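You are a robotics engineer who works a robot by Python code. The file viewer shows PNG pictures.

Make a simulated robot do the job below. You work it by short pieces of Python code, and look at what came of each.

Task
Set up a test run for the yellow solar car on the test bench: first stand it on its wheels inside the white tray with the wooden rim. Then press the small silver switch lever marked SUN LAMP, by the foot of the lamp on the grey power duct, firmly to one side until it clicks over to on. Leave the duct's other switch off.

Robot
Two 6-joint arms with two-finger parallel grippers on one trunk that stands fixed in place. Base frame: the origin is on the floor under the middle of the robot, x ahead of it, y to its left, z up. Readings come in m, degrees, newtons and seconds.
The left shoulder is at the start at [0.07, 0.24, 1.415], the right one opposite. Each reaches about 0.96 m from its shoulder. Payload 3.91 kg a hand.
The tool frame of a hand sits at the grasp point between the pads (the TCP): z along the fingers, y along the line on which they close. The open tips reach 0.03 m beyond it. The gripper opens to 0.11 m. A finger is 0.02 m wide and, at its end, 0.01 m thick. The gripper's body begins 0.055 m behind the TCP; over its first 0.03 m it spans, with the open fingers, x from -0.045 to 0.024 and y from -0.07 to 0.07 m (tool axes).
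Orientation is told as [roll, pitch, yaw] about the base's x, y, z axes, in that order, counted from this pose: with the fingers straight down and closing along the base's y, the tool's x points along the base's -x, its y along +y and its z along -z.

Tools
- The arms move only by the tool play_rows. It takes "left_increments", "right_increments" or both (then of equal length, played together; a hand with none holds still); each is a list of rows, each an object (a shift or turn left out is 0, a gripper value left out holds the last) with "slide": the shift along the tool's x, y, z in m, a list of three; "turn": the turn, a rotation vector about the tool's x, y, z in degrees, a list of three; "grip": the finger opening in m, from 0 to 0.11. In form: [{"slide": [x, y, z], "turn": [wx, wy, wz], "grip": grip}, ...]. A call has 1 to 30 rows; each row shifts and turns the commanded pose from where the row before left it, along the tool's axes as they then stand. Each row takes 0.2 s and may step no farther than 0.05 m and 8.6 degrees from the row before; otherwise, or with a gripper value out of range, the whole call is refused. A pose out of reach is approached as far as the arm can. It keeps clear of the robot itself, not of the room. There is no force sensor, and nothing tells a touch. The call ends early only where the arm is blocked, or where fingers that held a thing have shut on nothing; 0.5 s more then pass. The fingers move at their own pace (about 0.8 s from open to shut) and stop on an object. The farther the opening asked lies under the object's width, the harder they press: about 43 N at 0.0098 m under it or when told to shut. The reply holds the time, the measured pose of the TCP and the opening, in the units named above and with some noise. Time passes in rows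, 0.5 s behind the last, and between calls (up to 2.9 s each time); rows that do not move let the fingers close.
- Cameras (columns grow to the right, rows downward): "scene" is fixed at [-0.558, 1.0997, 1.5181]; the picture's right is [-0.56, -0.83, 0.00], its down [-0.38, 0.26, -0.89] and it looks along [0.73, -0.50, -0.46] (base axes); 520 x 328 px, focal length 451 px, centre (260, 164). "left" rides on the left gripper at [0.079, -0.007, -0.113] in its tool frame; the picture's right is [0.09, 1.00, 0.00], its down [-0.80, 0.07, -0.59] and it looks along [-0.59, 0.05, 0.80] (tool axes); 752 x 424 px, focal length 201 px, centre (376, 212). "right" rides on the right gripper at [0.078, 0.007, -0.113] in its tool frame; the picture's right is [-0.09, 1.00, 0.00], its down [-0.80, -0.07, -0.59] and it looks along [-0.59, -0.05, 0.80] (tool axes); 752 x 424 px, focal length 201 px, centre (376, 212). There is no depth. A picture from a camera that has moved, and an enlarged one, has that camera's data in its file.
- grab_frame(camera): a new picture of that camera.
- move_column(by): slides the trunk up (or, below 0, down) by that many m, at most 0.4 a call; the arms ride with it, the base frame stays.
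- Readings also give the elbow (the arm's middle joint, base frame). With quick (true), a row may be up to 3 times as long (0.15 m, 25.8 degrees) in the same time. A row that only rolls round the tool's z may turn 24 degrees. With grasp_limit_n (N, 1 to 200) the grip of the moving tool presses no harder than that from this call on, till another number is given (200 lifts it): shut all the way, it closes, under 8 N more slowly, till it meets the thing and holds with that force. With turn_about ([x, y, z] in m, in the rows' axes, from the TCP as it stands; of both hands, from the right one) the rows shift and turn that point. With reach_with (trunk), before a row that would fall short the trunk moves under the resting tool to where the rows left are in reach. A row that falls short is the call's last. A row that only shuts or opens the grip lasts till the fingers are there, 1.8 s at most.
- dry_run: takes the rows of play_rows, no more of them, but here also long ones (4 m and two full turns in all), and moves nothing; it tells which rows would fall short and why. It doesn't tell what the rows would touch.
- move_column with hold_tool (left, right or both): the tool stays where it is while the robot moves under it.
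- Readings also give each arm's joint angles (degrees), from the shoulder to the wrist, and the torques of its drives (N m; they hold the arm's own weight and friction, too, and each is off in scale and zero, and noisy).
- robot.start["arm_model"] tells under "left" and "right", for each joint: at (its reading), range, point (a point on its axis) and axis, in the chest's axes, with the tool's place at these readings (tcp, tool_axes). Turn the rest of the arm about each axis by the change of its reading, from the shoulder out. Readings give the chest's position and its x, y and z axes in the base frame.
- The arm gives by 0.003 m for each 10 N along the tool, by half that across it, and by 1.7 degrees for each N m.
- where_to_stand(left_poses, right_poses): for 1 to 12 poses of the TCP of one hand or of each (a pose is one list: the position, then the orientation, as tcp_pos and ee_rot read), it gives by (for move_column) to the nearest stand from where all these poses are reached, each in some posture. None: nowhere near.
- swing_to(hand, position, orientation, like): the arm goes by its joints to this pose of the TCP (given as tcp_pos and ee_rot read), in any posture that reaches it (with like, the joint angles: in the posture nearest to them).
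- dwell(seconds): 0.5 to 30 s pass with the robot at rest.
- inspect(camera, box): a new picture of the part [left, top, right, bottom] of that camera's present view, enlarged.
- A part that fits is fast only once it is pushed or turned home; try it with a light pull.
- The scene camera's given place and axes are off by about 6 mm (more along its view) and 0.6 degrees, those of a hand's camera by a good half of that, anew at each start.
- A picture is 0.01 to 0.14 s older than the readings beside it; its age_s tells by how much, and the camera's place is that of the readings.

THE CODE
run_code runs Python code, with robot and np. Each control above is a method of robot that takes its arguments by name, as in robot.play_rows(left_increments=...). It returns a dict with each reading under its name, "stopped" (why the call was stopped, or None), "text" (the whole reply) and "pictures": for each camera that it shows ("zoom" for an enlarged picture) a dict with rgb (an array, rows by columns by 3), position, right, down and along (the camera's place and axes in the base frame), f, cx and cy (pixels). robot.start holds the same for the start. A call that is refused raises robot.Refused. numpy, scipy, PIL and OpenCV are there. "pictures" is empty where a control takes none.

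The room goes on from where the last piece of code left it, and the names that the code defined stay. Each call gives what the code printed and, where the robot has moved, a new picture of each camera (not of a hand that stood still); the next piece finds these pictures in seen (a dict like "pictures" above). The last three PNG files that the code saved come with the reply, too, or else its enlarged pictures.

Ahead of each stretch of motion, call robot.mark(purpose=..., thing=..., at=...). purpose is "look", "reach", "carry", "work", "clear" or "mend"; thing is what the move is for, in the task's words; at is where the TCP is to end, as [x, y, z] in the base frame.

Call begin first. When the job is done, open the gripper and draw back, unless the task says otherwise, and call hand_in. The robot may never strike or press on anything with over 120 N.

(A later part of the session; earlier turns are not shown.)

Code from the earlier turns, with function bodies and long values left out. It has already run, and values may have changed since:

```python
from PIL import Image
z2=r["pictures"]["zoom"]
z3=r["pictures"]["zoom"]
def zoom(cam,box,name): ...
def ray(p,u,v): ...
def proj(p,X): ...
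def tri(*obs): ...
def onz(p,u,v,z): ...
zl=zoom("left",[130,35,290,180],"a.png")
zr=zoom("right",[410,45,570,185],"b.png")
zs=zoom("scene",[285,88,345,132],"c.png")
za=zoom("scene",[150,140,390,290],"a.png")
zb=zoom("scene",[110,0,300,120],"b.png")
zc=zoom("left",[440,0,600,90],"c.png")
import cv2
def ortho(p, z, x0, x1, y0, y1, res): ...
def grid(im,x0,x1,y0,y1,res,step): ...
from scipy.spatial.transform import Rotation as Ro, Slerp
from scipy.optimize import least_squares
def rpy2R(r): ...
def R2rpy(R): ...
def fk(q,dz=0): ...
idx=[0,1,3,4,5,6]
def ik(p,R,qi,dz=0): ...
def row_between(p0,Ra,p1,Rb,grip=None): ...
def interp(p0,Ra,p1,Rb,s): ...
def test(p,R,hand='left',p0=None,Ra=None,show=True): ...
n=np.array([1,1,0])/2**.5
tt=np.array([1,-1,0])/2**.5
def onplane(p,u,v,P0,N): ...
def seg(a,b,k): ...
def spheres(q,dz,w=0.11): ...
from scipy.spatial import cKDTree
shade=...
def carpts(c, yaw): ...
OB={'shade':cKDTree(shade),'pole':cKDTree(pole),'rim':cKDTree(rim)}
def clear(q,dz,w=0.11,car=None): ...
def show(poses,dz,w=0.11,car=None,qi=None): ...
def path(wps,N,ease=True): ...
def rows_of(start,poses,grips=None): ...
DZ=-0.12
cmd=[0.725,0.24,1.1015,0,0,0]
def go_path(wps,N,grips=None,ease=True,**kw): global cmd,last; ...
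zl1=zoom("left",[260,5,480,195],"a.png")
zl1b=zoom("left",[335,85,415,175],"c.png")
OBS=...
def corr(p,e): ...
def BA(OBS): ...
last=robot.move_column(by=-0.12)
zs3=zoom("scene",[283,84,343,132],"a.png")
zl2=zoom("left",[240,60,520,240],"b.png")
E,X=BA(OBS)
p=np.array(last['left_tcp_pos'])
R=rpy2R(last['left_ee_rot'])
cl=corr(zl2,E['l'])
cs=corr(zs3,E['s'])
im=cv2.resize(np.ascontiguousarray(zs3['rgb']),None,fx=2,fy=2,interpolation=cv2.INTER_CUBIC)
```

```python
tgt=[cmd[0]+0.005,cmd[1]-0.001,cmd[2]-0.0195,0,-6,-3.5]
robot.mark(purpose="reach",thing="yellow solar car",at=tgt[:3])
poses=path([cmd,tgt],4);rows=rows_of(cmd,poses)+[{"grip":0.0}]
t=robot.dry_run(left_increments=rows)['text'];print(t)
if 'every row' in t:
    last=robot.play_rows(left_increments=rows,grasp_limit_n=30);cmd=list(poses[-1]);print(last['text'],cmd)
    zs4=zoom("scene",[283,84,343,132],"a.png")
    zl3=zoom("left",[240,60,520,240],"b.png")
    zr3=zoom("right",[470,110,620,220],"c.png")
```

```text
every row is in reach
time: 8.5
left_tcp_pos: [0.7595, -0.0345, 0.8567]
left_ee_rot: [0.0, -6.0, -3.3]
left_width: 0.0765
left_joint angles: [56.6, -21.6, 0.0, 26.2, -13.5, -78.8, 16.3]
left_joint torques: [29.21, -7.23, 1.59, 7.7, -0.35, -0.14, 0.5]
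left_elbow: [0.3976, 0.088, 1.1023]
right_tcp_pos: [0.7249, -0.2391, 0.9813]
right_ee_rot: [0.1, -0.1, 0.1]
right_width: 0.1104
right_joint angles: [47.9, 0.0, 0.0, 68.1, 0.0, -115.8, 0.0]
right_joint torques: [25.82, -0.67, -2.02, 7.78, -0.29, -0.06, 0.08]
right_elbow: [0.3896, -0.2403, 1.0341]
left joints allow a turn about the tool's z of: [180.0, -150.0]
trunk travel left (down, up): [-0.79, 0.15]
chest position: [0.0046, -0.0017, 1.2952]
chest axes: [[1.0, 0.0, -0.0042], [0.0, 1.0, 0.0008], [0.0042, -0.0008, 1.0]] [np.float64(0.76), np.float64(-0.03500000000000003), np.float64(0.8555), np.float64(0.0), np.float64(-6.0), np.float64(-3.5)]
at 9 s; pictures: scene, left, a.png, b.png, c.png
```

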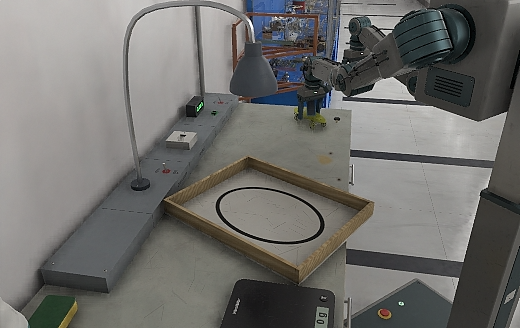

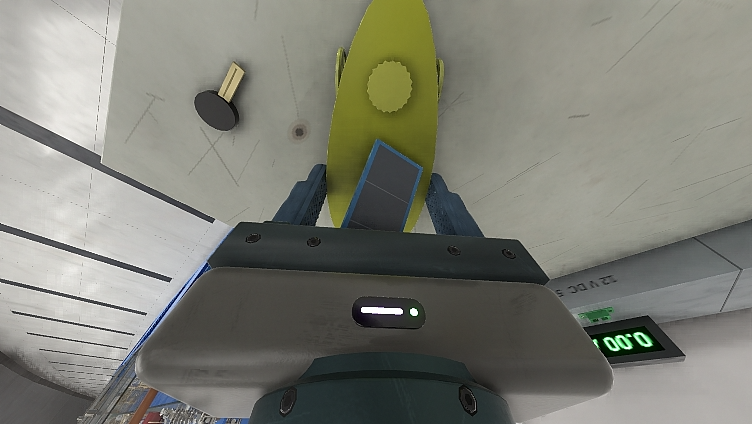

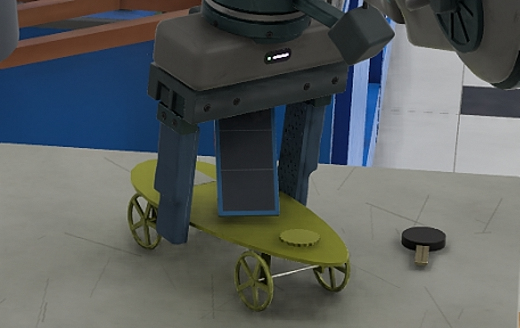

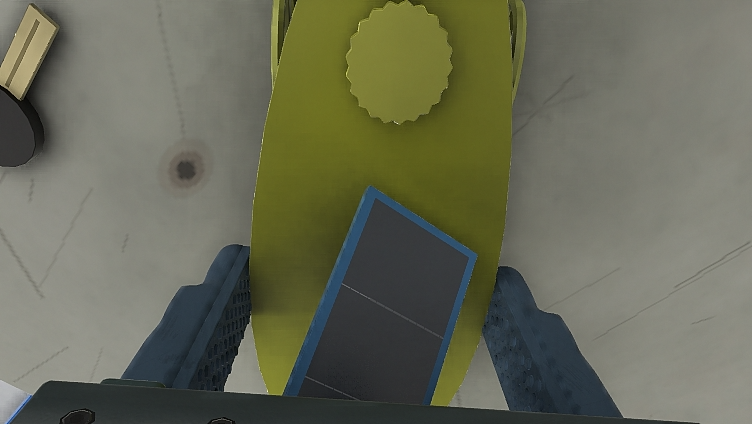

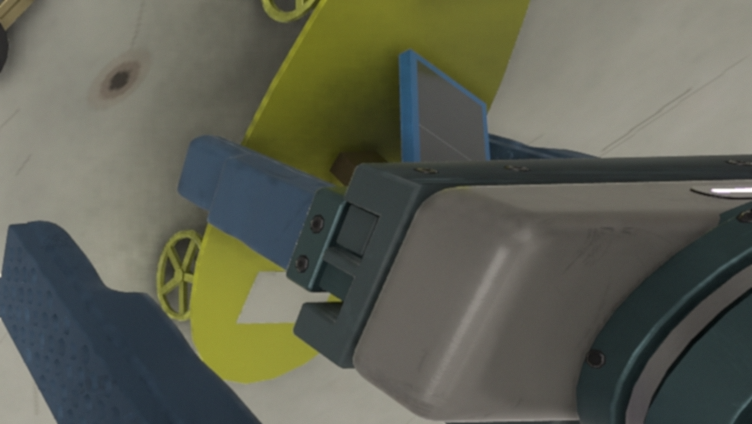

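```python
gp=np.array(last['left_tcp_pos']);gR=rpy2R(last['left_ee_rot']);G=list(cmd)
wh=[[0.693,0.001],[0.693,-0.058],[0.80,-0.004],[0.798,-0.071]]
cw=[[x+0.018*np.cos(a),y,0.82+0.018*np.sin(a)] for x,y in wh for a in np.linspace(0,2*np.pi,12,endpoint=False)]+[[0.652,-0.027,0.837],[0.843,-0.038,0.837]]
CT=(np.array(cw)-gp)@gR
qn=np.array(last['left_joint angles'])
carry=[[0.759,-0.031,0.885,0,-6,-3.5],[0.745,0.07,0.925,0,-7,0],[0.655,0.28,0.932,0,-9,11],[0.53,0.36,0.93,0,-10,15],[0.43,0.39,0.915,0,-7,16],[0.365,0.425,0.885,0,-6,16]]
poses=path([cmd]+carry,24);q=qn
for ps in poses:
    q,c=ik(ps[:3],rpy2R(ps[3:]),q,DZ);pts=CT@rpy2R(ps[3:]).T+ps[:3]
    cl_=clear(q,DZ,0.078)
    print(np.round(ps,3),np.round(q[idx]),cl_['shade'],cl_['rim'],cl_['q2m'],'car-rim %.3f low %.3f'%(OB['rim'].query(pts)[0].min(),pts[:,2].min()))
rows=rows_of(cmd,poses);print(max(np.linalg.norm(r['slide']) for r in rows),robot.dry_run(left_increments=rows)['text'])
```

```text
[ 0.76  -0.035  0.86   0.    -6.    -3.5  ] [ 59. -21.  21. -13. -76.  17.] (0.241, 'upper') (0.281, 'elbow') 1.8 car-rim 0.384 low 0.805
[ 0.76  -0.034  0.872  0.    -6.    -3.5  ] [ 58. -21.  26. -13. -80.  16.] (0.241, 'upper') (0.275, 'elbow') 1.5 car-rim 0.382 low 0.818
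[ 0.759 -0.03   0.887  0.    -6.002 -3.494] [ 56. -22.  31. -13. -83.  15.] (0.242, 'upper') (0.269, 'elbow') 1.4 car-rim 0.379 low 0.832
[ 0.757 -0.016  0.9    0.    -6.113 -3.136] [ 54. -21.  37. -14. -87.  13.] (0.241, 'upper') (0.256, 'elbow') 1.6 car-rim 0.366 low 0.845
[ 0.753  0.015  0.914  0.    -6.428 -2.093] [ 51. -19.  46. -13. -92.  11.] (0.236, 'upper') (0.232, 'elbow') 2.2 car-rim 0.337 low 0.859
[ 0.747  0.058  0.924  0.    -6.879 -0.484] [ 48. -17.  55. -12. -97.   9.] (0.229, 'upper') (0.203, 'elbow') 4.0 car-rim 0.297 low 0.868
[ 0.739  0.097  0.927  0.    -7.261  1.198] [  45.  -14.   61.  -11. -100.    8.] (0.22, 'upper') (0.175, 'elbow') 6.0 car-rim 0.260 low 0.870
[ 0.727  0.137  0.929  0.    -7.631  3.184] [  43.  -10.   67.   -9. -102.    7.] (0.211, 'upper') (0.146, 'elbow') 8.3 car-rim 0.221 low 0.872
[ 0.713  0.178  0.93   0.    -7.997  5.345] [  40.   -7.   73.   -7. -105.    7.] (0.201, 'upper') (0.117, 'elbow') 11.0 car-rim 0.182 low 0.873
[ 0.695  0.216  0.931  0.    -8.354  7.501] [  37.   -3.   78.   -4. -107.    8.] (0.191, 'upper') (0.089, 'elbow') 14.0 car-rim 0.144 low 0.874
[ 0.675  0.251  0.932  0.    -8.697  9.474] [  35.    1.   83.   -1. -109.    9.] (0.18, 'upper') (0.064, 'elbow') 17.0 car-rim 0.108 low 0.874
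[ 0.654  0.282  0.932  0.    -9.02  11.088] [  32.    5.   88.    3. -111.   10.] (0.172, 'upper') (0.046, 'elbow') 20.0 car-rim 0.076 low 0.874
[ 0.624  0.308  0.932  0.    -9.38  12.473] [  28.    9.   94.    7. -113.   12.] (0.165, 'fore') (0.036, 'elbow') 22.8 car-rim 0.047 low 0.873
[ 0.587  0.332  0.931  0.    -9.738 13.72 ] [  23.   14.  101.   12. -114.   15.] (0.136, 'fore') (0.043, 'elbow') 25.9 car-rim 0.028 low 0.872
[ 0.548  0.352  0.93   0.    -9.97  14.687] [  18.   19.  107.   18. -114.   19.] (0.107, 'fore') (0.061, 'finger') 29.5 car-rim 0.035 low 0.871
[ 0.509  0.367  0.929  0.    -9.711 15.31 ] [  12.   24.  113.   24. -114.   24.] (0.081, 'fore') (0.05, 'elbow') 33.3 car-rim 0.027 low 0.870
[ 0.473  0.377  0.924  0.    -8.444 15.757] [   7.   30.  117.   30. -113.   29.] (0.063, 'fore') (0.043, 'elbow') 36.7 car-rim 0.024 low 0.866
[ 0.442  0.386  0.918  0.    -7.296 15.978] [   2.   35.  120.   35. -110.   33.] (0.051, 'fore') (0.042, 'finger') 40.1 car-rim 0.026 low 0.861
[ 0.417  0.396  0.911  0.    -6.752 16.   ] [  -3.   40.  122.   39. -106.   36.] (0.042, 'fore') (0.041, 'finger') 43.7 car-rim 0.037 low 0.856
[ 0.398  0.405  0.903  0.    -6.413 16.   ] [  -7.   45.  124.   42. -101.   39.] (0.039, 'fore') (0.043, 'finger') 46.9 car-rim 0.050 low 0.848
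[ 0.383  0.414  0.896  0.    -6.197 16.   ] [-11.  49. 124.  44. -97.  41.] (0.04, 'fore') (0.048, 'finger') 49.6 car-rim 0.061 low 0.841
[ 0.373  0.42   0.89   0.    -6.075 16.   ] [-14.  52. 124.  46. -93.  42.] (0.042, 'fore') (0.053, 'finger') 51.5 car-rim 0.070 low 0.835
[ 0.367  0.424  0.886  0.    -6.017 16.   ] [-16.  53. 124.  46. -91.  43.] (0.044, 'fore') (0.057, 'finger') 52.6 car-rim 0.076 low 0.832
[ 0.365  0.425  0.885  0.    -6.    16.   ] [-17.  54. 124.  47. -90.  43.] (0.044, 'fore') (0.059, 'finger') 53.0 car-rim 0.077 low 0.830
0.04469123905637505 every row is in reach
at 9 s; pictures: scene
```

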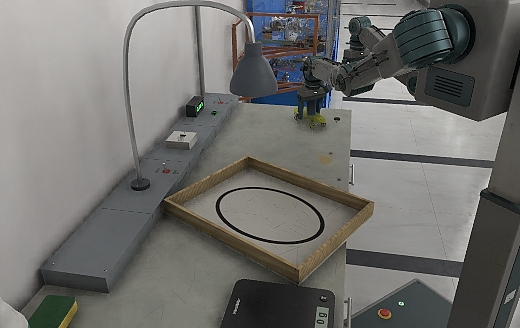

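```python
robot.mark(purpose="carry",thing="yellow solar car",at=[0.36,0.43,0.862])
r=go_path(carry[:3],13)
if r:
    zl4=zoom("left",[240,60,520,240],"b.png")
    zs5=zoom("scene",[170,30,380,190],"a.png")
```

```text
time: 12.3
left_tcp_pos: [0.6535, 0.2815, 0.9322]
left_ee_rot: [0.1, -8.8, 10.8]
left_width: 0.0765
left_joint angles: [31.5, 4.6, 0.0, 89.2, 2.7, -111.7, 9.9]
left_joint torques: [23.9, 0.94, 1.9, 7.48, -0.18, -0.18, 0.58]
left_elbow: [0.3015, 0.2747, 0.9581]
right_tcp_pos: [0.7247, -0.2392, 0.9824]
right_ee_rot: [0.0, -0.1, 0.1]
right_width: 0.1104
right_joint angles: [48.0, 0.0, 0.0, 68.0, 0.0, -115.8, 0.0]
right_joint torques: [26.28, 0.58, -1.75, 7.57, -0.23, -0.08, 0.14]
right_elbow: [0.3896, -0.2403, 1.0341]
left joints allow a turn about the tool's z of: [180.0, -160.0]
trunk travel left (down, up): [-0.79, 0.15]
chest position: [0.0051, -0.0001, 1.2943]
chest axes: [[1.0, 0.0, -0.0039], [0.0, 1.0, -0.0001], [0.0039, 0.0001, 1.0]] 
cmd [ 0.655  0.28   0.932  0.    -9.    11.   ]
at 12 s; pictures: scene, left, b.png, a.png
```

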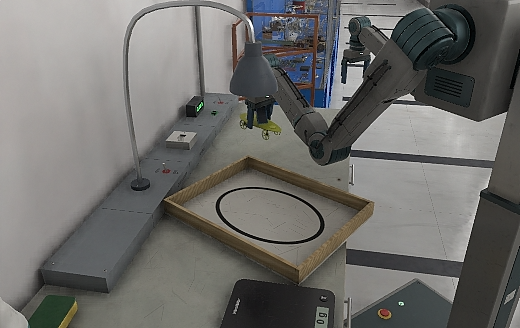

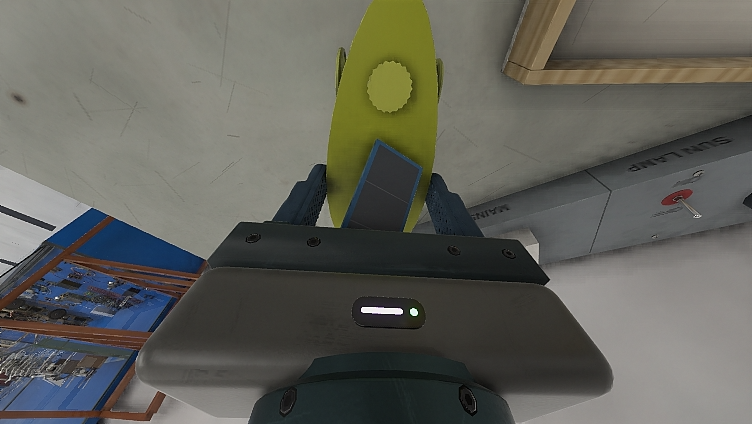

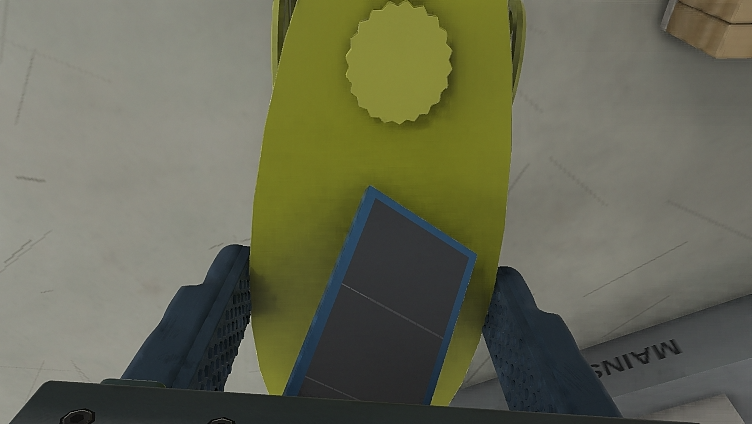

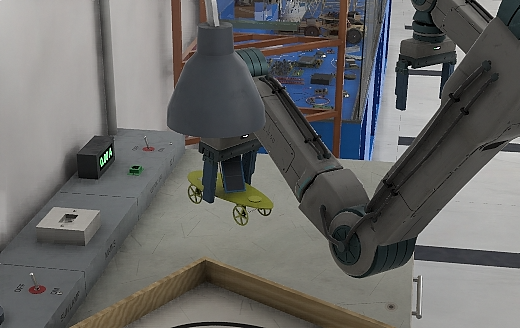

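```python
L2=seen['left']
zt=zoom("left",[480,0,640,95],"a.png")
zw=zoom("left",[620,160,752,245],"b.png")
zts=zoom("scene",[215,148,300,202],"c.png")
zts2=zoom("scene",[260,240,345,294],"d.png")
Image.fromarray(np.hstack([zts['rgb'],zts2['rgb']])).save("c.png")
import os;os.remove("d.png")
```

```text
at 12 s; pictures: a.png, b.png, c.png
```

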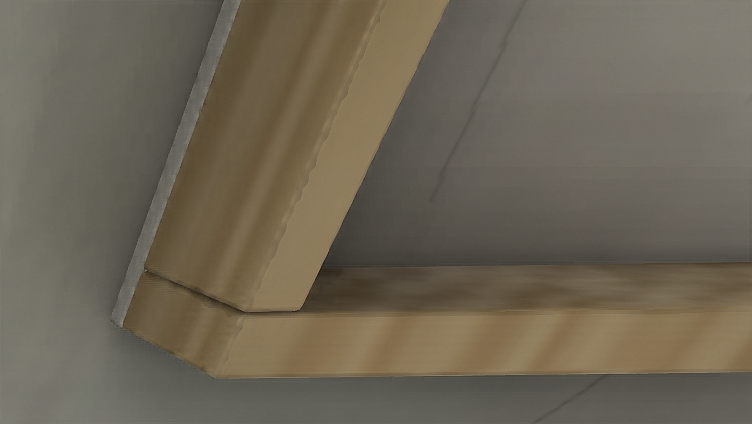

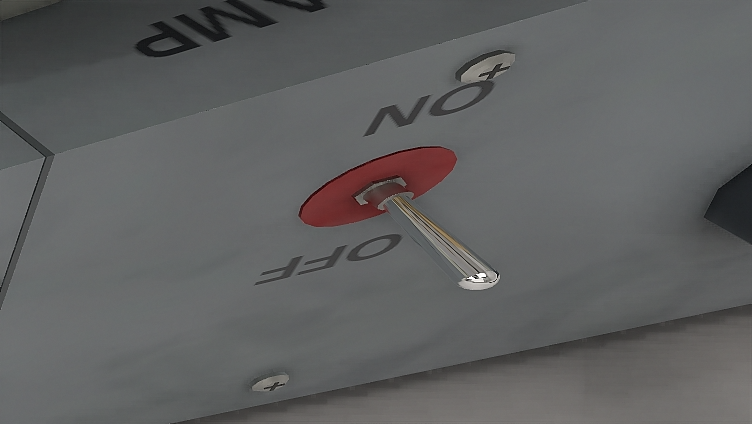

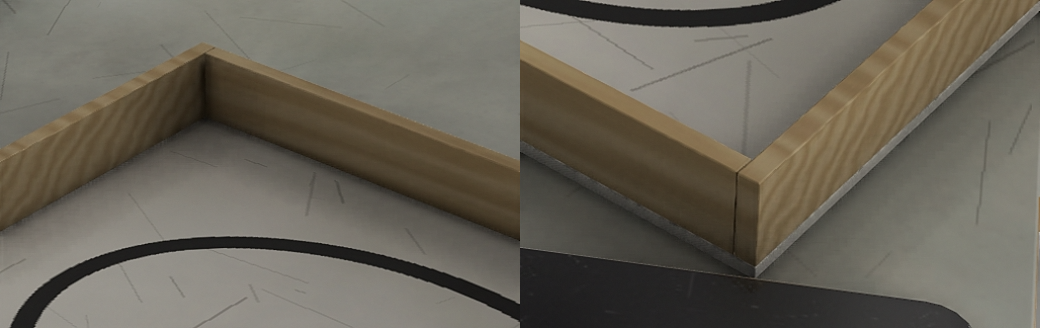

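```python
OBS['rimtop']=[('l',zt,216,379),('s',zts,204,42)]
OBS['rimin']=[('l',zt,301,310),('s',zts,205,54)]
OBS['traybot']=[('l',zt,112,321),('l',zc,191,40)]
OBS['swbase']=[('l',z3,437,224),('s',z2,292,158),('l',zw,378,186.5)]
OBS['swtip']=[('l',z3,502,239),('s',z2,279,121),('l',zw,478,277)]
OBS['screwON'].append(('l',zw,488,68))
E,X=BA(OBS)
def zof(p,u,v,xy):
    o,d=ray(p,u,v);t=((np.array(xy)-o[:2])@d[:2])/(d[:2]@d[:2]);return (o+d*t)
ct=corr(zt,E['l'])
for uv in ((216,379),(123,328),(112,321)):print(zof(ct,*uv,X['rimtop'][:2]))
c2=corr(zts2,E['s']);a=onz(c2,238,183,X['rimtop'][2]);print(a,zof(c2,235,267,a[:2]),zof(c2,235,277,a[:2]))
ca=corr(za,E['s']);print([onz(ca,*uv,X['rimtop'][2]).tolist() for uv in [(30,131),(214,35),(487,137),(322,282)]])
cb=corr(zb,E['s']);b2=onz(corr(z2,E['s']),159,216,X['lampscrew'][2]);print(b2,onplane(cb,393,245,b2,tt))
```

```text
cost 17.03018977609615 [[-0.0029  0.0026  0.     -0.5008 -0.1587  0.1204]
 [ 0.0002 -0.0008  0.0022 -0.2467 -0.1021 -0.1808]
 [ 0.0001  0.0021  0.0017 -0.0854 -0.063  -0.2094]]
gear [ 0.6937 -0.033   0.8439] [0.0014 0.0021 0.0023]
st1 [ 0.7959 -0.0558  0.841 ] [0.0016 0.0022 0.0024]
st2 [ 0.7972 -0.0257  0.8413] [0.0016 0.0023 0.0024]
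st3 [ 0.8184 -0.0269  0.8421] [0.0016 0.0023 0.0024]
st4 [ 0.8165 -0.0568  0.8416] [0.0016 0.0022 0.0024]
pBR [ 0.719  -0.0384  0.8486] [0.0014 0.0021 0.0024]
pBL [ 0.7381 -0.0086  0.8479] [0.0015 0.0022 0.0023]
pTL [ 0.7765 -0.0328  0.9103] [0.0015 0.0022 0.0023]
pTR [ 0.7572 -0.0626  0.9105] [0.0015 0.0021 0.0023]
key [ 0.719  -0.1553  0.8081] [0.0015 0.0021 0.0027]
spot [ 0.7342 -0.0993  0.8032] [0.0015 0.0021 0.003 ]
dash [0.7162 0.1145 0.8018] [0.0014 0.0023 0.0025]
swbase [0.622  0.6501 0.844 ] [0.0015 0.0027 0.0021]
swtip [0.6264 0.6544 0.8692] [0.0014 0.0028 0.0021]
screwON [0.5918 0.6263 0.845 ] [0.0015 0.0027 0.0021]
lampscrew [0.5942 0.7351 0.8566] [0.0016 0.0029 0.0022]
rimtop [0.5742 0.3785 0.8457] [0.0014 0.0022 0.0021]
rimin [0.5619 0.3851 0.845 ] [0.0014 0.0022 0.0021]
traybot [0.5741 0.3783 0.8013] [0.0014 0.0025 0.0029]
[0.5743 0.3785 0.8458]
[0.5743 0.3785 0.8068]
[0.5741 0.3785 0.8011]
[0.0328 0.5938 0.8457] [0.0324 0.5933 0.8056] [0.0323 0.5932 0.8008]
[[0.4696, 0.7239, 0.8457], [0.5693, 0.3792, 0.8457], [0.1332, 0.2478, 0.8457], [0.0348, 0.5929, 0.8457]]
[0.5778 0.7504 0.8566] [0.3381 0.5107 1.1606]
at 12 s; pictures: none, as the robot has not moved
```

```python
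wps=[[0.53,0.36,0.93,0,-10,15],[0.43,0.39,0.915,0,-7,16],[0.368,0.424,0.884,0,-6,16],[0.36,0.428,0.8612,0,-6,16]]
q=np.array(last['left_joint angles'])
m=[]
for ps in path([cmd]+wps,17):
    q,c=ik(ps[:3],rpy2R(ps[3:]),q,DZ);pts=CT@rpy2R(ps[3:]).T+ps[:3];k=clear(q,DZ,0.078)
    m.append([k['shade'][0],k['rim'][0],OB['rim'].query(pts)[0].min(),q[5]])
m=np.array(m).min(0);print(m)
if m[0]>0.035 and m[1]>0.03 and m[2]>0.02:
    robot.mark(purpose="carry",thing="yellow solar car",at=wps[-1][:3])
    r=go_path(wps,17)
    zl5=zoom("left",[240,60,520,240],"b.png")
    zs6=zoom("scene",[215,150,325,225],"a.png")
```

```text
[   0.037     0.035     0.0232 -114.416 ]
time: 16.0
left_tcp_pos: [0.358, 0.4303, 0.8623]
left_ee_rot: [-0.2, -6.0, 15.8]
left_width: 0.0765
left_joint angles: [-19.7, 53.3, 0.0, 123.2, 45.0, -86.8, 41.9]
left_joint torques: [5.22, 13.8, 1.9, 5.01, -0.4, -0.02, 0.68]
left_elbow: [0.0037, 0.5689, 1.0575]
right_tcp_pos: [0.7249, -0.2396, 0.9821]
right_ee_rot: [-0.1, -0.1, 0.1]
right_width: 0.1104
right_joint angles: [48.1, 0.0, 0.0, 67.6, 0.0, -115.6, 0.0]
right_joint torques: [25.54, -0.39, -1.65, 7.27, -0.3, 0.06, 0.04]
right_elbow: [0.3895, -0.2396, 1.0345]
left joints allow a turn about the tool's z of: [210.0, -130.0]
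trunk travel left (down, up): [-0.79, 0.15]
chest position: [0.0045, 0.0008, 1.2954]
chest axes: [[1.0, 0.0, -0.0026], [0.0, 1.0, -0.0011], [0.0026, 0.0011, 1.0]] 
cmd [ 0.36    0.428   0.8612  0.     -6.     16.    ]
at 16 s; pictures: scene, left, b.png, a.png
```

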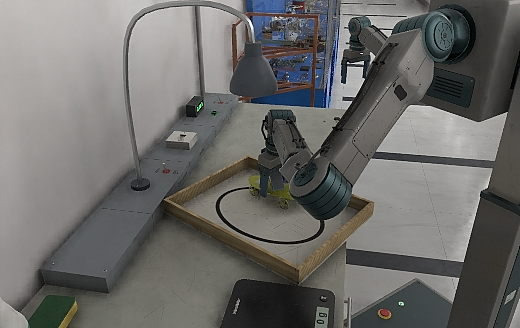

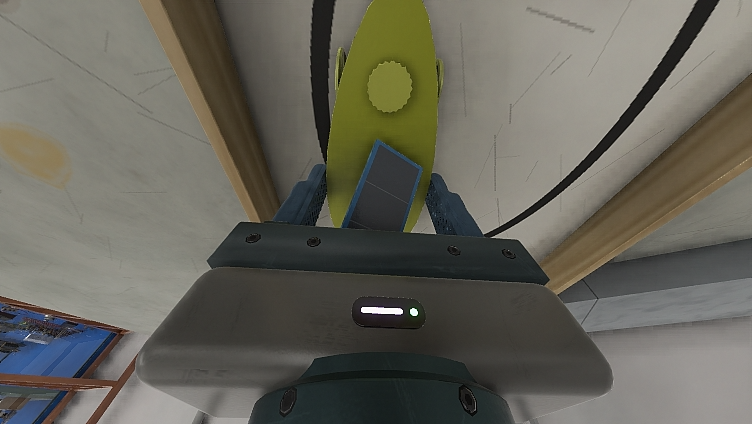

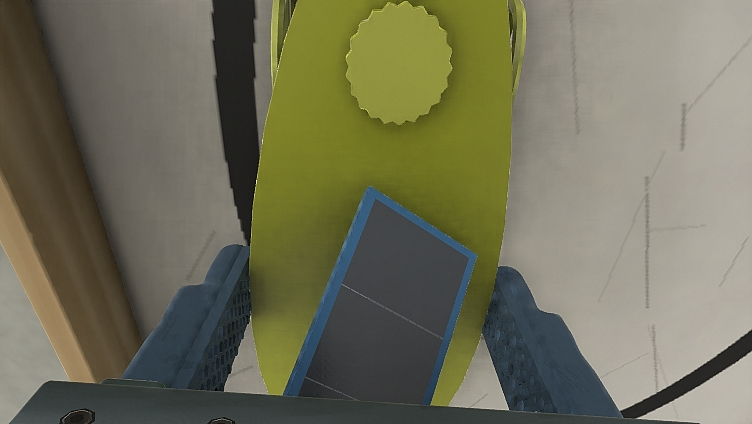

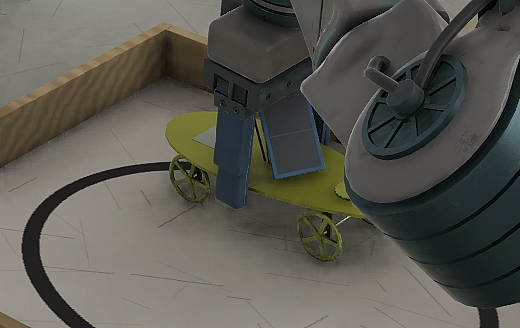

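```python
p=np.array(last['left_tcp_pos']);R=rpy2R(last['left_ee_rot'])
CAR=(p+R@(gR.T@(np.array([0.757,-0.034,0.8405])-gp)),19.3);print(CAR)
ball=X['swtip'].copy();SW=[6,-16,45];Rs=rpy2R(SW)
cp=np.array([0.0095,0,0.021])   # contact point on the fingers' near face, tool frame
pre=ball+n*(0.003+0.009)-Rs@cp;print('pre',pre)
hover=list(pre+[0,0,0.03])+SW
c0=np.array(cmd[:3]);u=np.array([np.cos(np.radians(16)),np.sin(np.radians(16)),0])
wps=[list(c0+0.004*u+[0,0,0.026])+[0,-11,16],list(c0+0.06*u+[0,0,0.042])+[0,-23,17],[0.52,0.515,0.912,0,-30,30],[0.595,0.615,0.922,5,-21,43],hover]
poses=path([cmd]+wps,17)
grips=[0.11 if (ps[:3]-c0)@u<0.13 else 0.0 for ps in poses]
q=np.array(last['left_joint angles'])
for ps,g in zip(poses,grips):
    q,c=ik(ps[:3],rpy2R(ps[3:]),q,DZ);k=clear(q,DZ,0.11 if ps[0]<0.6 else 0.05,CAR);k.pop('q2m')
    print(np.round(ps,3),g,k)
rows=rows_of(cmd,poses,grips);print(max(np.linalg.norm(r['slide']) for r in rows),max(np.linalg.norm(r['turn']) for r in rows),robot.dry_run(left_increments=rows)['text'])
```

```text
(array([0.3555, 0.4299, 0.8461]), 19.3)
pre [0.6389 0.6637 0.8919]
[ 0.36   0.428  0.866  0.    -6.68  16.   ] 0.11 {'shade': (0.063, 'fore'), 'pole': (0.19, 'fore'), 'rim': (0.044, 'finger'), 'car': (-0.004, 'body'), 'wall': 0.374}
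[ 0.361  0.428  0.878  0.    -8.737 16.   ] 0.11 {'shade': (0.051, 'fore'), 'pole': (0.179, 'fore'), 'rim': (0.046, 'finger'), 'car': (0.008, 'body'), 'wall': 0.376}
[  0.366   0.43    0.89    0.    -12.318  16.015] 0.11 {'shade': (0.041, 'fore'), 'pole': (0.17, 'fore'), 'rim': (0.049, 'finger'), 'car': (0.019, 'body'), 'wall': 0.376}
[  0.388   0.435   0.898   0.    -18.159  16.335] 0.11 {'shade': (0.038, 'fore'), 'pole': (0.167, 'fore'), 'rim': (0.053, 'finger'), 'car': (0.026, 'body'), 'wall': 0.358}
[  0.421   0.446   0.904   0.    -23.312  17.1  ] 0.11 {'shade': (0.039, 'fore'), 'pole': (0.166, 'fore'), 'rim': (0.056, 'finger'), 'car': (0.034, 'finger'), 'wall': 0.327}
[  0.45    0.461   0.907   0.    -26.213  19.505] 0.11 {'shade': (0.041, 'fore'), 'pole': (0.166, 'fore'), 'rim': (0.064, 'finger'), 'car': (0.044, 'cam'), 'wall': 0.297}
[  0.479   0.481   0.909   0.    -28.495  23.569] 0.11 {'shade': (0.043, 'fore'), 'pole': (0.167, 'fore'), 'rim': (0.056, 'finger'), 'car': (0.032, 'cam'), 'wall': 0.265}
[  0.507   0.503   0.911   0.    -29.812  28.003] 0.0 {'shade': (0.045, 'fore'), 'pole': (0.17, 'fore'), 'rim': (0.039, 'finger'), 'car': (0.035, 'cam'), 'wall': 0.233}
[  0.531   0.527   0.913   0.193 -29.722  31.828] 0.0 {'shade': (0.047, 'fore'), 'pole': (0.169, 'finger'), 'rim': (0.042, 'finger'), 'car': (0.054, 'cam'), 'wall': 0.204}
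[  0.551   0.553   0.917   1.492 -27.764  35.906] 0.0 {'shade': (0.048, 'fore'), 'pole': (0.141, 'finger'), 'rim': (0.045, 'finger'), 'car': (0.083, 'cam'), 'wall': 0.177}
[  0.57    0.581   0.92    3.305 -24.745  39.757] 0.0 {'shade': (0.05, 'fore'), 'pole': (0.113, 'finger'), 'rim': (0.055, 'finger'), 'car': (0.101, 'fore'), 'wall': 0.149}
[  0.588   0.607   0.922   4.709 -21.848  42.42 ] 0.0 {'shade': (0.054, 'fore'), 'pole': (0.086, 'finger'), 'rim': (0.069, 'finger'), 'car': (0.101, 'fore'), 'wall': 0.122}
[  0.605   0.627   0.922   5.321 -19.801  43.688] 0.0 {'shade': (0.057, 'fore'), 'pole': (0.082, 'body'), 'rim': (0.092, 'finger'), 'car': (0.1, 'fore'), 'wall': 0.094}
[  0.62    0.643   0.922   5.679 -18.17   44.442] 0.0 {'shade': (0.055, 'upper'), 'pole': (0.065, 'body'), 'rim': (0.107, 'finger'), 'car': (0.099, 'fore'), 'wall': 0.069}
[  0.63    0.655   0.922   5.879 -16.972  44.822] 0.0 {'shade': (0.042, 'upper'), 'pole': (0.056, 'body'), 'rim': (0.118, 'finger'), 'car': (0.099, 'fore'), 'wall': 0.052}
[  0.637   0.661   0.922   5.973 -16.244  44.967] 0.0 {'shade': (0.034, 'upper'), 'pole': (0.051, 'body'), 'rim': (0.124, 'finger'), 'car': (0.1, 'elbow'), 'wall': 0.041}
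[  0.639   0.664   0.922   6.    -16.     45.   ] 0.0 {'shade': (0.031, 'upper'), 'pole': (0.049, 'body'), 'rim': (0.127, 'finger'), 'car': (0.099, 'elbow'), 'wall': 0.038}
0.03588399817023036 5.8489304961033195 every row is in reach
at 16 s; pictures: scene
```

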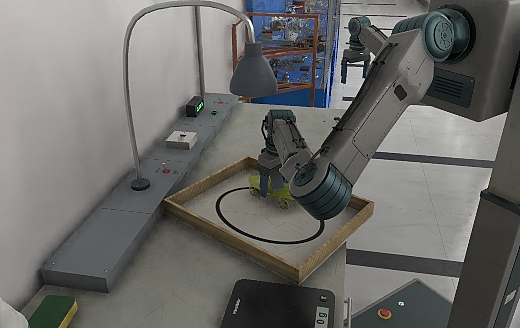

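```python
robot.mark(purpose="clear",thing="yellow solar car",at=[float(v) for v in wps[0][:3]])
poses=path([cmd,wps[0]],3);rows=[{"grip":0.11}]+rows_of(cmd,poses)
last=robot.play_rows(left_increments=rows);cmd=list(poses[-1]);print(last['text'],np.round(cmd,4))
zs6=zoom("scene",[215,150,325,225],"a.png")
```

```text
time: 18.0
left_tcp_pos: [0.3635, 0.4314, 0.8885]
left_ee_rot: [0.1, -10.8, 15.8]
left_width: 0.1101
left_joint angles: [-22.2, 59.4, 0.0, 127.0, 44.7, -81.5, 47.7]
left_joint torques: [5.38, 15.18, 2.25, 4.83, -0.41, 0.02, 0.55]
left_elbow: [0.0089, 0.5926, 1.0964]
right_tcp_pos: [0.7249, -0.2396, 0.9819]
right_ee_rot: [-0.1, -0.1, 0.1]
right_width: 0.1104
right_joint angles: [48.1, 0.0, 0.0, 67.6, 0.0, -115.6, 0.0]
right_joint torques: [26.26, 0.14, -2.01, 7.02, -0.25, -0.12, 0.08]
right_elbow: [0.3895, -0.2396, 1.0345]
left joints allow a turn about the tool's z of: [220.0, -120.0]
trunk travel left (down, up): [-0.79, 0.15]
chest position: [0.0046, 0.0008, 1.2953]
chest axes: [[1.0, 0.0, -0.0027], [0.0, 1.0, -0.0011], [0.0027, 0.0011, 1.0]] [  0.3638   0.4291   0.8872   0.     -11.      16.    ]
at 18 s; pictures: scene, left, a.png
```

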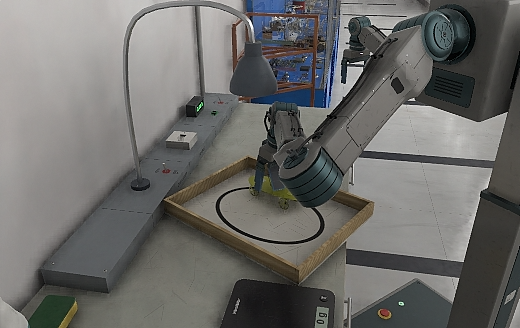

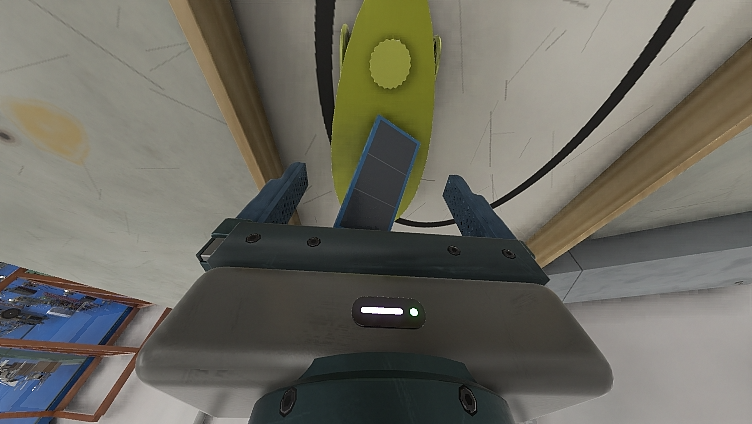

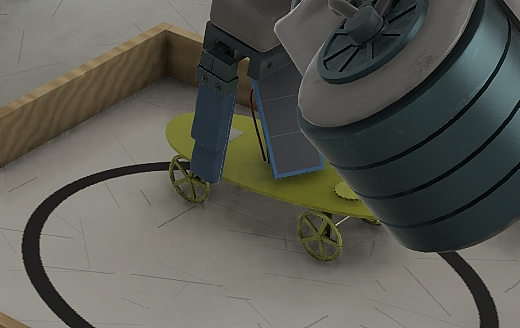

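```python
SW=[6,-19,45];Rs=rpy2R(SW)
pre=ball+n*(0.003+0.009)-Rs@cp;print('pre',pre)
hover=list(pre-0.012*n+[0,0,0.03])+SW
w2=[wps[1],wps[2],[0.59,0.61,0.921,5,-23,43],hover]
poses=path([cmd]+w2,16)
grips=[0.11 if (ps[:3]-c0)@u<0.13 else 0.0 for ps in poses]
q=np.array(last['left_joint angles']);Q=[]
for ps in poses:
    q,c=ik(ps[:3],rpy2R(ps[3:]),q,DZ);Q.append(q)
o,d=ray(zb,393,245);ok=True
for off in (-0.08,-0.04,0,0.04,0.08):
    T=cKDTree(shade+d*off);mm=min((T.query(S[:,:3])[0]-S[:,3]).min() for S in [spheres(q,DZ) for q in Q]);print(off,round(mm,3));ok&=mm>0.008
mc=min(clear(q,DZ,0.11,CAR)['car'][0] for q in Q);print('car',mc)
if ok and mc>0.012:
    robot.mark(purpose="reach",thing="switch lever marked SUN LAMP",at=[float(v) for v in pre])
    r=go_path(w2,16,grips)
    zw1=zoom("left",[290,100,460,220],"a.png")
    zws1=zoom("scene",[125,130,205,190],"b.png")
```

```text
pre [0.638  0.6629 0.8921]
-0.08 0.058
-0.04 0.05
0 0.039
0.04 0.025
0.08 0.01
car 0.018
time: 22.0
left_tcp_pos: [0.6281, 0.657, 0.924]
left_ee_rot: [6.1, -19.2, 44.8]
left_width: 0.0252
left_joint angles: [31.9, 39.2, 0.0, 67.7, 18.7, -90.0, 29.8]
left_joint torques: [20.6, 14.55, 1.98, 6.64, -0.68, 0.14, 0.55]
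left_elbow: [0.2532, 0.4983, 1.036]
right_tcp_pos: [0.7249, -0.2396, 0.9819]
right_ee_rot: [-0.1, -0.1, 0.1]
right_width: 0.1104
right_joint angles: [48.0, 0.0, 0.0, 67.9, 0.0, -115.7, 0.0]
right_joint torques: [27.02, 0.35, -1.68, 6.95, -0.29, 0.0, 0.07]
right_elbow: [0.3884, -0.2392, 1.036]
left joints allow a turn about the tool's z of: [200.0, -140.0]
trunk travel left (down, up): [-0.79, 0.15]
chest position: [0.0041, 0.0013, 1.2939]
chest axes: [[1.0, 0.0, -0.0036], [0.0, 1.0, -0.0013], [0.0036, 0.0013, 1.0]] 
cmd [  0.6295   0.6544   0.9221   6.     -19.      45.    ]
at 22 s; pictures: scene, left, a.png, b.png
```

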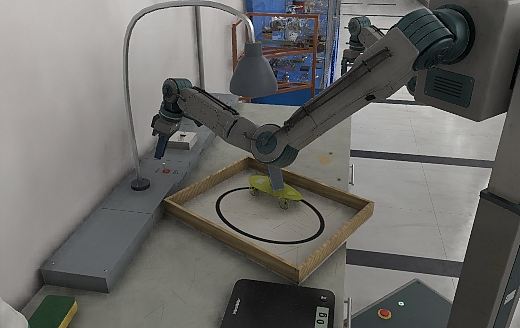

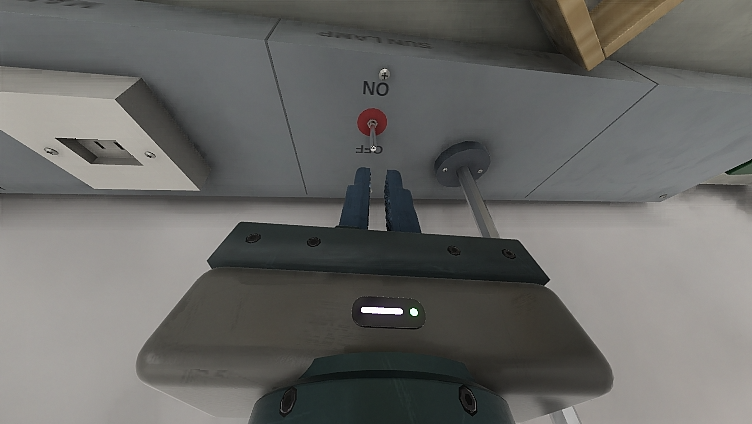

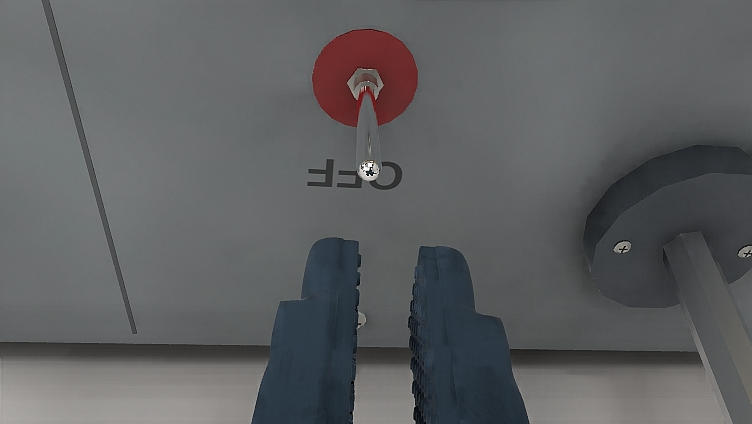

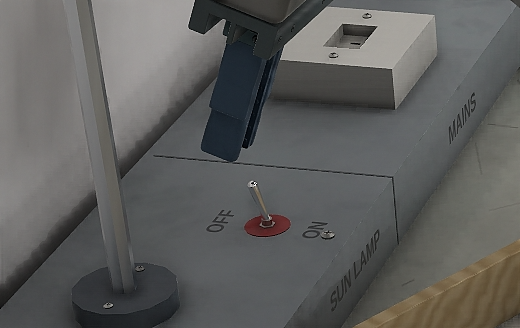

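```python
zw2=zoom("left",[320,100,440,200],"a.png")
zws2=zoom("scene",[135,140,195,180],"b.png")
OBS['swbase'].append(('l',zw1,365.5,78.5));OBS['swtip'].append(('l',zw1,368,169));OBS['lampscrew'].append(('l',zw1,622.5,247))
E,X=BA(OBS)
p=np.array(last['left_tcp_pos']);R=rpy2R(last['left_ee_rot'])
print('ball tool',R.T@(X['swtip']-p),'base tool',R.T@(X['swbase']-p))
cl=corr(zw2,E['l']);cs=corr(zws2,E['s'])
for pt in ([0.009,0,0.03],[0.009,0.01,0.03],[-0.009,0.01,0.03],[0.009,-0.01,0.03]):print(pt,proj(cl,p+R@pt),proj(cs,p+R@pt))
print(proj(cl,X['swtip']),proj(cs,X['swtip']))
```

```text
cost 20.37194954820559 [[-0.0009  0.0035  0.0007 -0.4377 -0.1509  0.1284]
 [ 0.0018 -0.0006  0.0026 -0.26   -0.0358 -0.1479]
 [-0.0003  0.0015  0.0023 -0.1054 -0.1156 -0.1745]]
gear [ 0.6944 -0.0309  0.8439] [0.0012 0.0015 0.0024]
st1 [ 0.7964 -0.0536  0.8409] [0.0015 0.0016 0.0025]
st2 [ 0.7978 -0.0236  0.8412] [0.0014 0.0016 0.0025]
st3 [ 0.819  -0.0248  0.842 ] [0.0014 0.0016 0.0025]
st4 [ 0.8172 -0.0547  0.8415] [0.0015 0.0016 0.0025]
pBR [ 0.7197 -0.0363  0.8486] [0.0012 0.0015 0.0025]
pBL [ 0.7388 -0.0065  0.8479] [0.0013 0.0015 0.0024]
pTL [ 0.7772 -0.0307  0.9101] [0.0014 0.0016 0.0024]
pTR [ 0.7579 -0.0605  0.9104] [0.0014 0.0015 0.0024]
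key [ 0.7196 -0.1532  0.808 ] [0.0014 0.0015 0.0027]
spot [ 0.7349 -0.0972  0.8032] [0.0013 0.0015 0.0031]
dash [0.7167 0.1166 0.8019] [0.0011 0.0016 0.0025]
swbase [0.6223 0.6514 0.8446] [0.0011 0.0018 0.0021]
swtip [0.6269 0.6558 0.8699] [0.0011 0.0019 0.0021]
screwON [0.5922 0.6279 0.8454] [0.001  0.0019 0.0021]
lampscrew [0.5948 0.7366 0.8572] [0.0011 0.002  0.0022]
rimtop [0.5745 0.3804 0.8462] [0.001  0.0016 0.0022]
rimin [0.5622 0.387  0.8456] [0.001  0.0016 0.0022]
traybot [0.5744 0.3808 0.8006] [0.001  0.0017 0.0029]
ball tool [ 0.0194 -0.0054  0.0503] base tool [ 0.0337 -0.0076  0.0719]
[0.009, 0, 0.03] [373.3298 297.4803] [232.3587 144.8292]
[0.009, 0.01, 0.03] [427.5289 301.8012] [222.6808 154.4274]
[-0.009, 0.01, 0.03] [415.3329 386.1182] [177.6795 136.052 ]
[0.009, -0.01, 0.03] [318.7826 293.1316] [241.9084 135.3581]
[349.5364 201.1939] [249.1751 196.3354]
at 22 s; pictures: a.png, b.png
```

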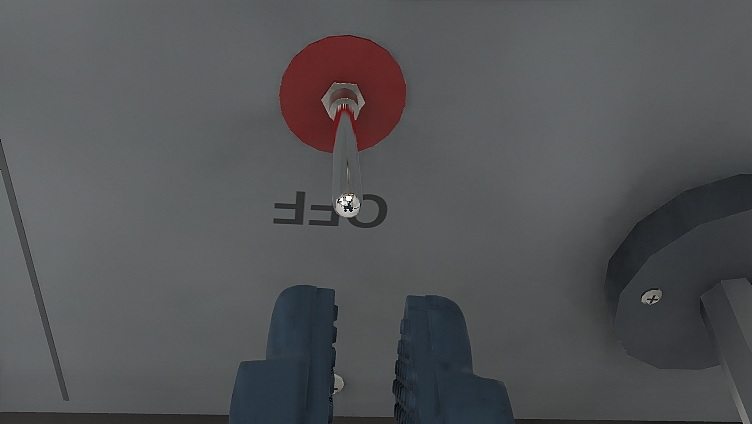

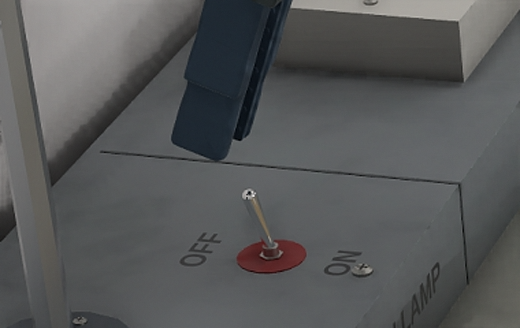

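```python
ball=X['swtip'].copy();off=p-np.array(cmd[:3])
pre=ball+n*0.011-Rs@cp-off;print(pre,pre-np.array(cmd[:3]))
robot.mark(purpose="reach",thing="switch lever marked SUN LAMP",at=[float(v) for v in pre])
r=go_path([list(pre+[0,0,0.018]-0.001*n)+SW,list(pre)+SW],6,[0.0]*6)
zw3=zoom("left",[320,110,440,210],"a.png")
zws3=zoom("scene",[135,140,195,180],"b.png")
p=np.array(last['left_tcp_pos']);R=rpy2R(last['left_ee_rot'])
print('ball tool',R.T@(X['swtip']-p),'base tool',R.T@(X['swbase']-p))
```

```text
[0.6392 0.661  0.8908] [ 0.0097  0.0066 -0.0313]
time: 24.8
left_tcp_pos: [0.6384, 0.6608, 0.8926]
left_ee_rot: [6.0, -18.9, 44.8]
left_width: 0.0002
left_joint angles: [33.4, 37.1, 0.0, 61.3, 16.6, -85.2, 28.2]
left_joint torques: [20.76, 14.04, 1.61, 7.07, -0.55, 0.05, 0.57]
left_elbow: [0.2659, 0.4891, 1.0325]
right_tcp_pos: [0.7249, -0.2396, 0.9819]
right_ee_rot: [-0.1, -0.1, 0.1]
right_width: 0.1104
right_joint angles: [48.0, 0.0, 0.0, 67.9, 0.0, -115.7, 0.0]
right_joint torques: [26.02, -0.49, -1.77, 7.75, -0.26, -0.05, 0.05]
right_elbow: [0.3884, -0.2392, 1.036]
left joints allow a turn about the tool's z of: [200.0, -140.0]
trunk travel left (down, up): [-0.79, 0.15]
chest position: [0.0041, 0.0012, 1.2939]
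chest axes: [[1.0, 0.0, -0.0037], [0.0, 1.0, -0.0013], [0.0037, 0.0013, 1.0]] 
cmd [  0.6392   0.661    0.8908   6.     -19.      45.    ]
ball tool [0.0184 0.0027 0.0181] base tool [0.0326 0.0005 0.0398]
at 25 s; pictures: scene, left, a.png, b.png
```

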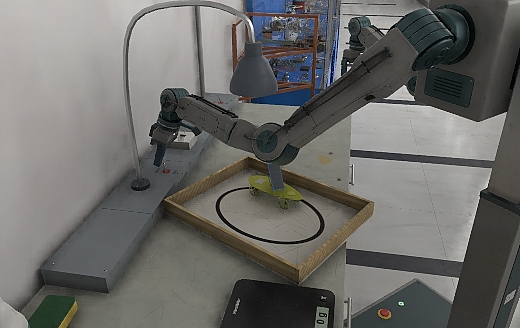

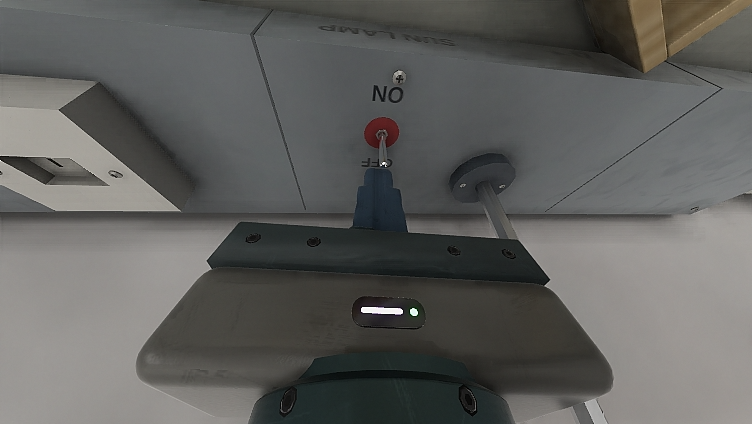

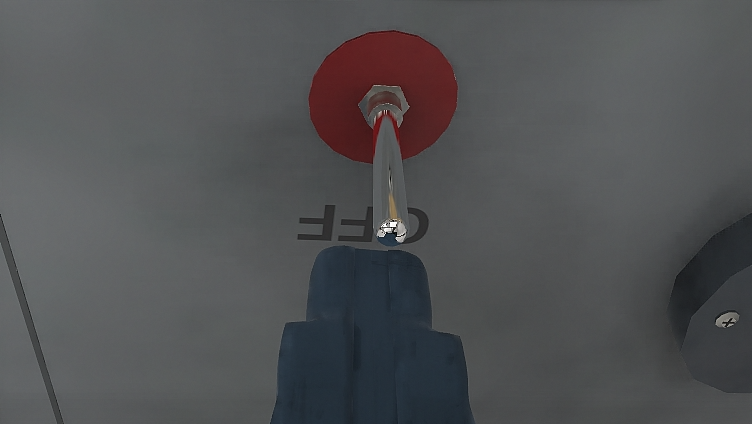

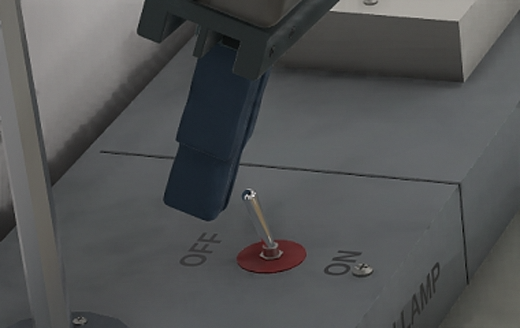

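```python
c1=np.array(cmd[:3])
w1=c1-0.006*n-0.002*tt;w2_=c1-0.019*n-0.002*tt+[0,0,0.0005]
robot.mark(purpose="work",thing="switch lever marked SUN LAMP",at=[float(v) for v in w2_])
r=go_path([list(w1)+SW,list(w2_)+SW],6)
zw4=zoom("left",[320,110,440,210],"a.png")
zws4=zoom("scene",[135,140,195,180],"b.png")
p=np.array(last['left_tcp_pos']);R=rpy2R(last['left_ee_rot'])
print('base tool',R.T@(X['swbase']-p))
```

```text
time: 26.3
left_tcp_pos: [0.6215, 0.6514, 0.8927]
left_ee_rot: [6.2, -18.9, 44.8]
left_width: 0.0002
left_joint angles: [29.6, 38.1, 0.0, 66.9, 18.3, -87.2, 30.6]
left_joint torques: [19.96, 14.43, 1.69, 7.02, -0.39, 0.03, 0.52]
left_elbow: [0.2501, 0.4937, 1.0252]
right_tcp_pos: [0.725, -0.2395, 0.9818]
right_ee_rot: [-0.1, -0.1, 0.1]
right_width: 0.1104
right_joint angles: [48.0, 0.0, 0.0, 67.9, 0.0, -115.7, 0.0]
right_joint torques: [26.44, -0.21, -1.68, 7.41, -0.22, -0.08, 0.11]
right_elbow: [0.3884, -0.2392, 1.036]
left joints allow a turn about the tool's z of: [200.0, -140.0]
trunk travel left (down, up): [-0.79, 0.15]
chest position: [0.0042, 0.0012, 1.2939]
chest axes: [[1.0, 0.0, -0.0037], [0.0, 1.0, -0.0013], [0.0037, 0.0013, 1.0]] 
cmd [  0.6244   0.649    0.8913   6.     -19.      45.    ]
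base tool [ 0.015  -0.0055  0.0454]
at 27 s; pictures: scene, left, a.png, b.png
```

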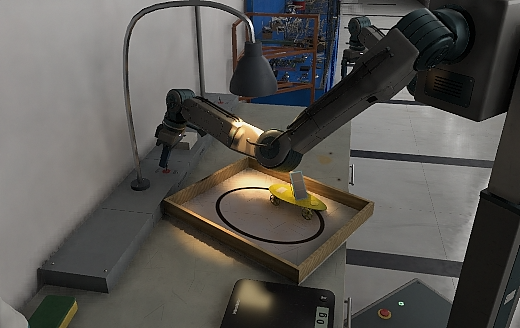

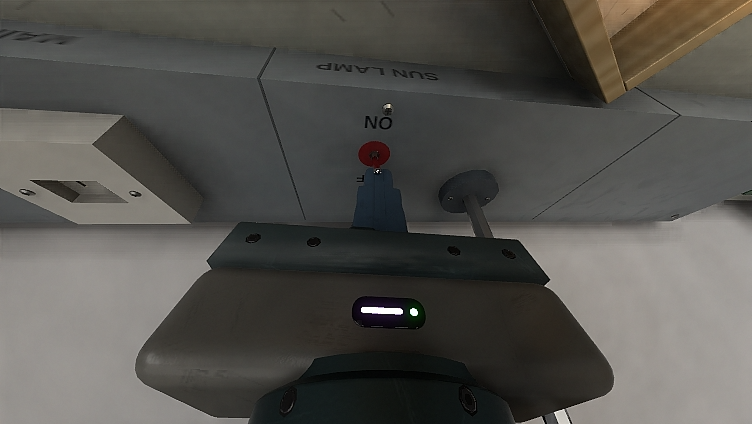

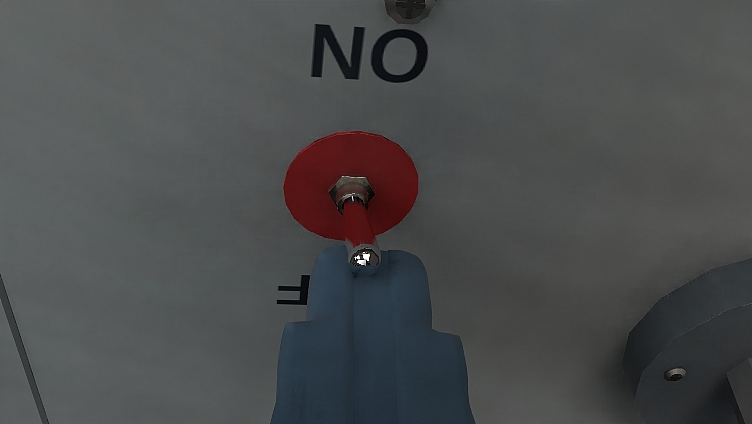

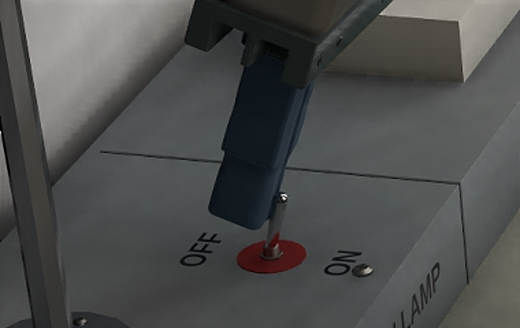

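```python
c2=np.array(cmd[:3])
w3=[list(c2+[0,0,0.028]+0.001*n)+SW,[0.645,0.58,0.95,4,-19,38],[0.70,0.42,0.975,1,-10,18],[0.735,0.27,0.985,0,-3,3]]
poses=path([cmd]+w3,15);grips=[0.11 if ps[1]<0.61 else 0.0 for ps in poses]
q=np.array(last['left_joint angles']);m=[]
for ps,g in zip(poses,grips):
    q,c=ik(ps[:3],rpy2R(ps[3:]),q,DZ);k=clear(q,DZ,g);S=spheres(q,DZ,g);A=S[S[:,4]<=2]
    m.append([k['shade'][0],k['pole'][0],k['wall'],(A[:,2]-A[:,3]).min()-0.917])
m=np.array(m);print(m.min(0))
if m.min()>0.025:
    robot.mark(purpose="clear",thing="switch lever marked SUN LAMP",at=w3[-1][:3])
    r=go_path(w3,15,grips)
    _=zoom("scene",[135,140,195,180],"a.png")
    _=zoom("scene",[150,140,390,290],"b.png")
    _=zoom("scene",[180,85,245,126],"c.png")
else:print(m)
```

```text
[0.051  0.061  0.062  0.0275]
time: 30.9
left_tcp_pos: [0.7336, 0.2706, 0.9872]
left_ee_rot: [0.1, -3.0, 3.1]
left_width: 0.1098
left_joint angles: [48.1, 3.1, 0.0, 68.7, 2.2, -113.6, 1.8]
left_joint torques: [27.92, 0.96, 2.11, 6.63, -0.23, -0.03, 0.48]
left_elbow: [0.3889, 0.262, 1.0364]
right_tcp_pos: [0.7242, -0.2411, 0.9818]
right_ee_rot: [0.0, -0.1, 0.1]
right_width: 0.1104
right_joint angles: [48.0, 0.0, 0.0, 68.1, 0.0, -115.8, 0.0]
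right_joint torques: [25.96, -0.3, -1.51, 7.61, -0.33, 0.0, 0.11]
right_elbow: [0.3891, -0.2379, 1.0339]
left joints allow a turn about the tool's z of: [170.0, -170.0]
trunk travel left (down, up): [-0.79, 0.15]
chest position: [0.0051, 0.0001, 1.2937]
chest axes: [[1.0, 0.0, -0.0041], [0.0, 1.0, -0.0001], [0.0041, 0.0001, 1.0]] 
cmd [ 0.735  0.27   0.985  0.    -3.     3.   ]
at 31 s; pictures: scene, left, a.png, b.png, c.png
```

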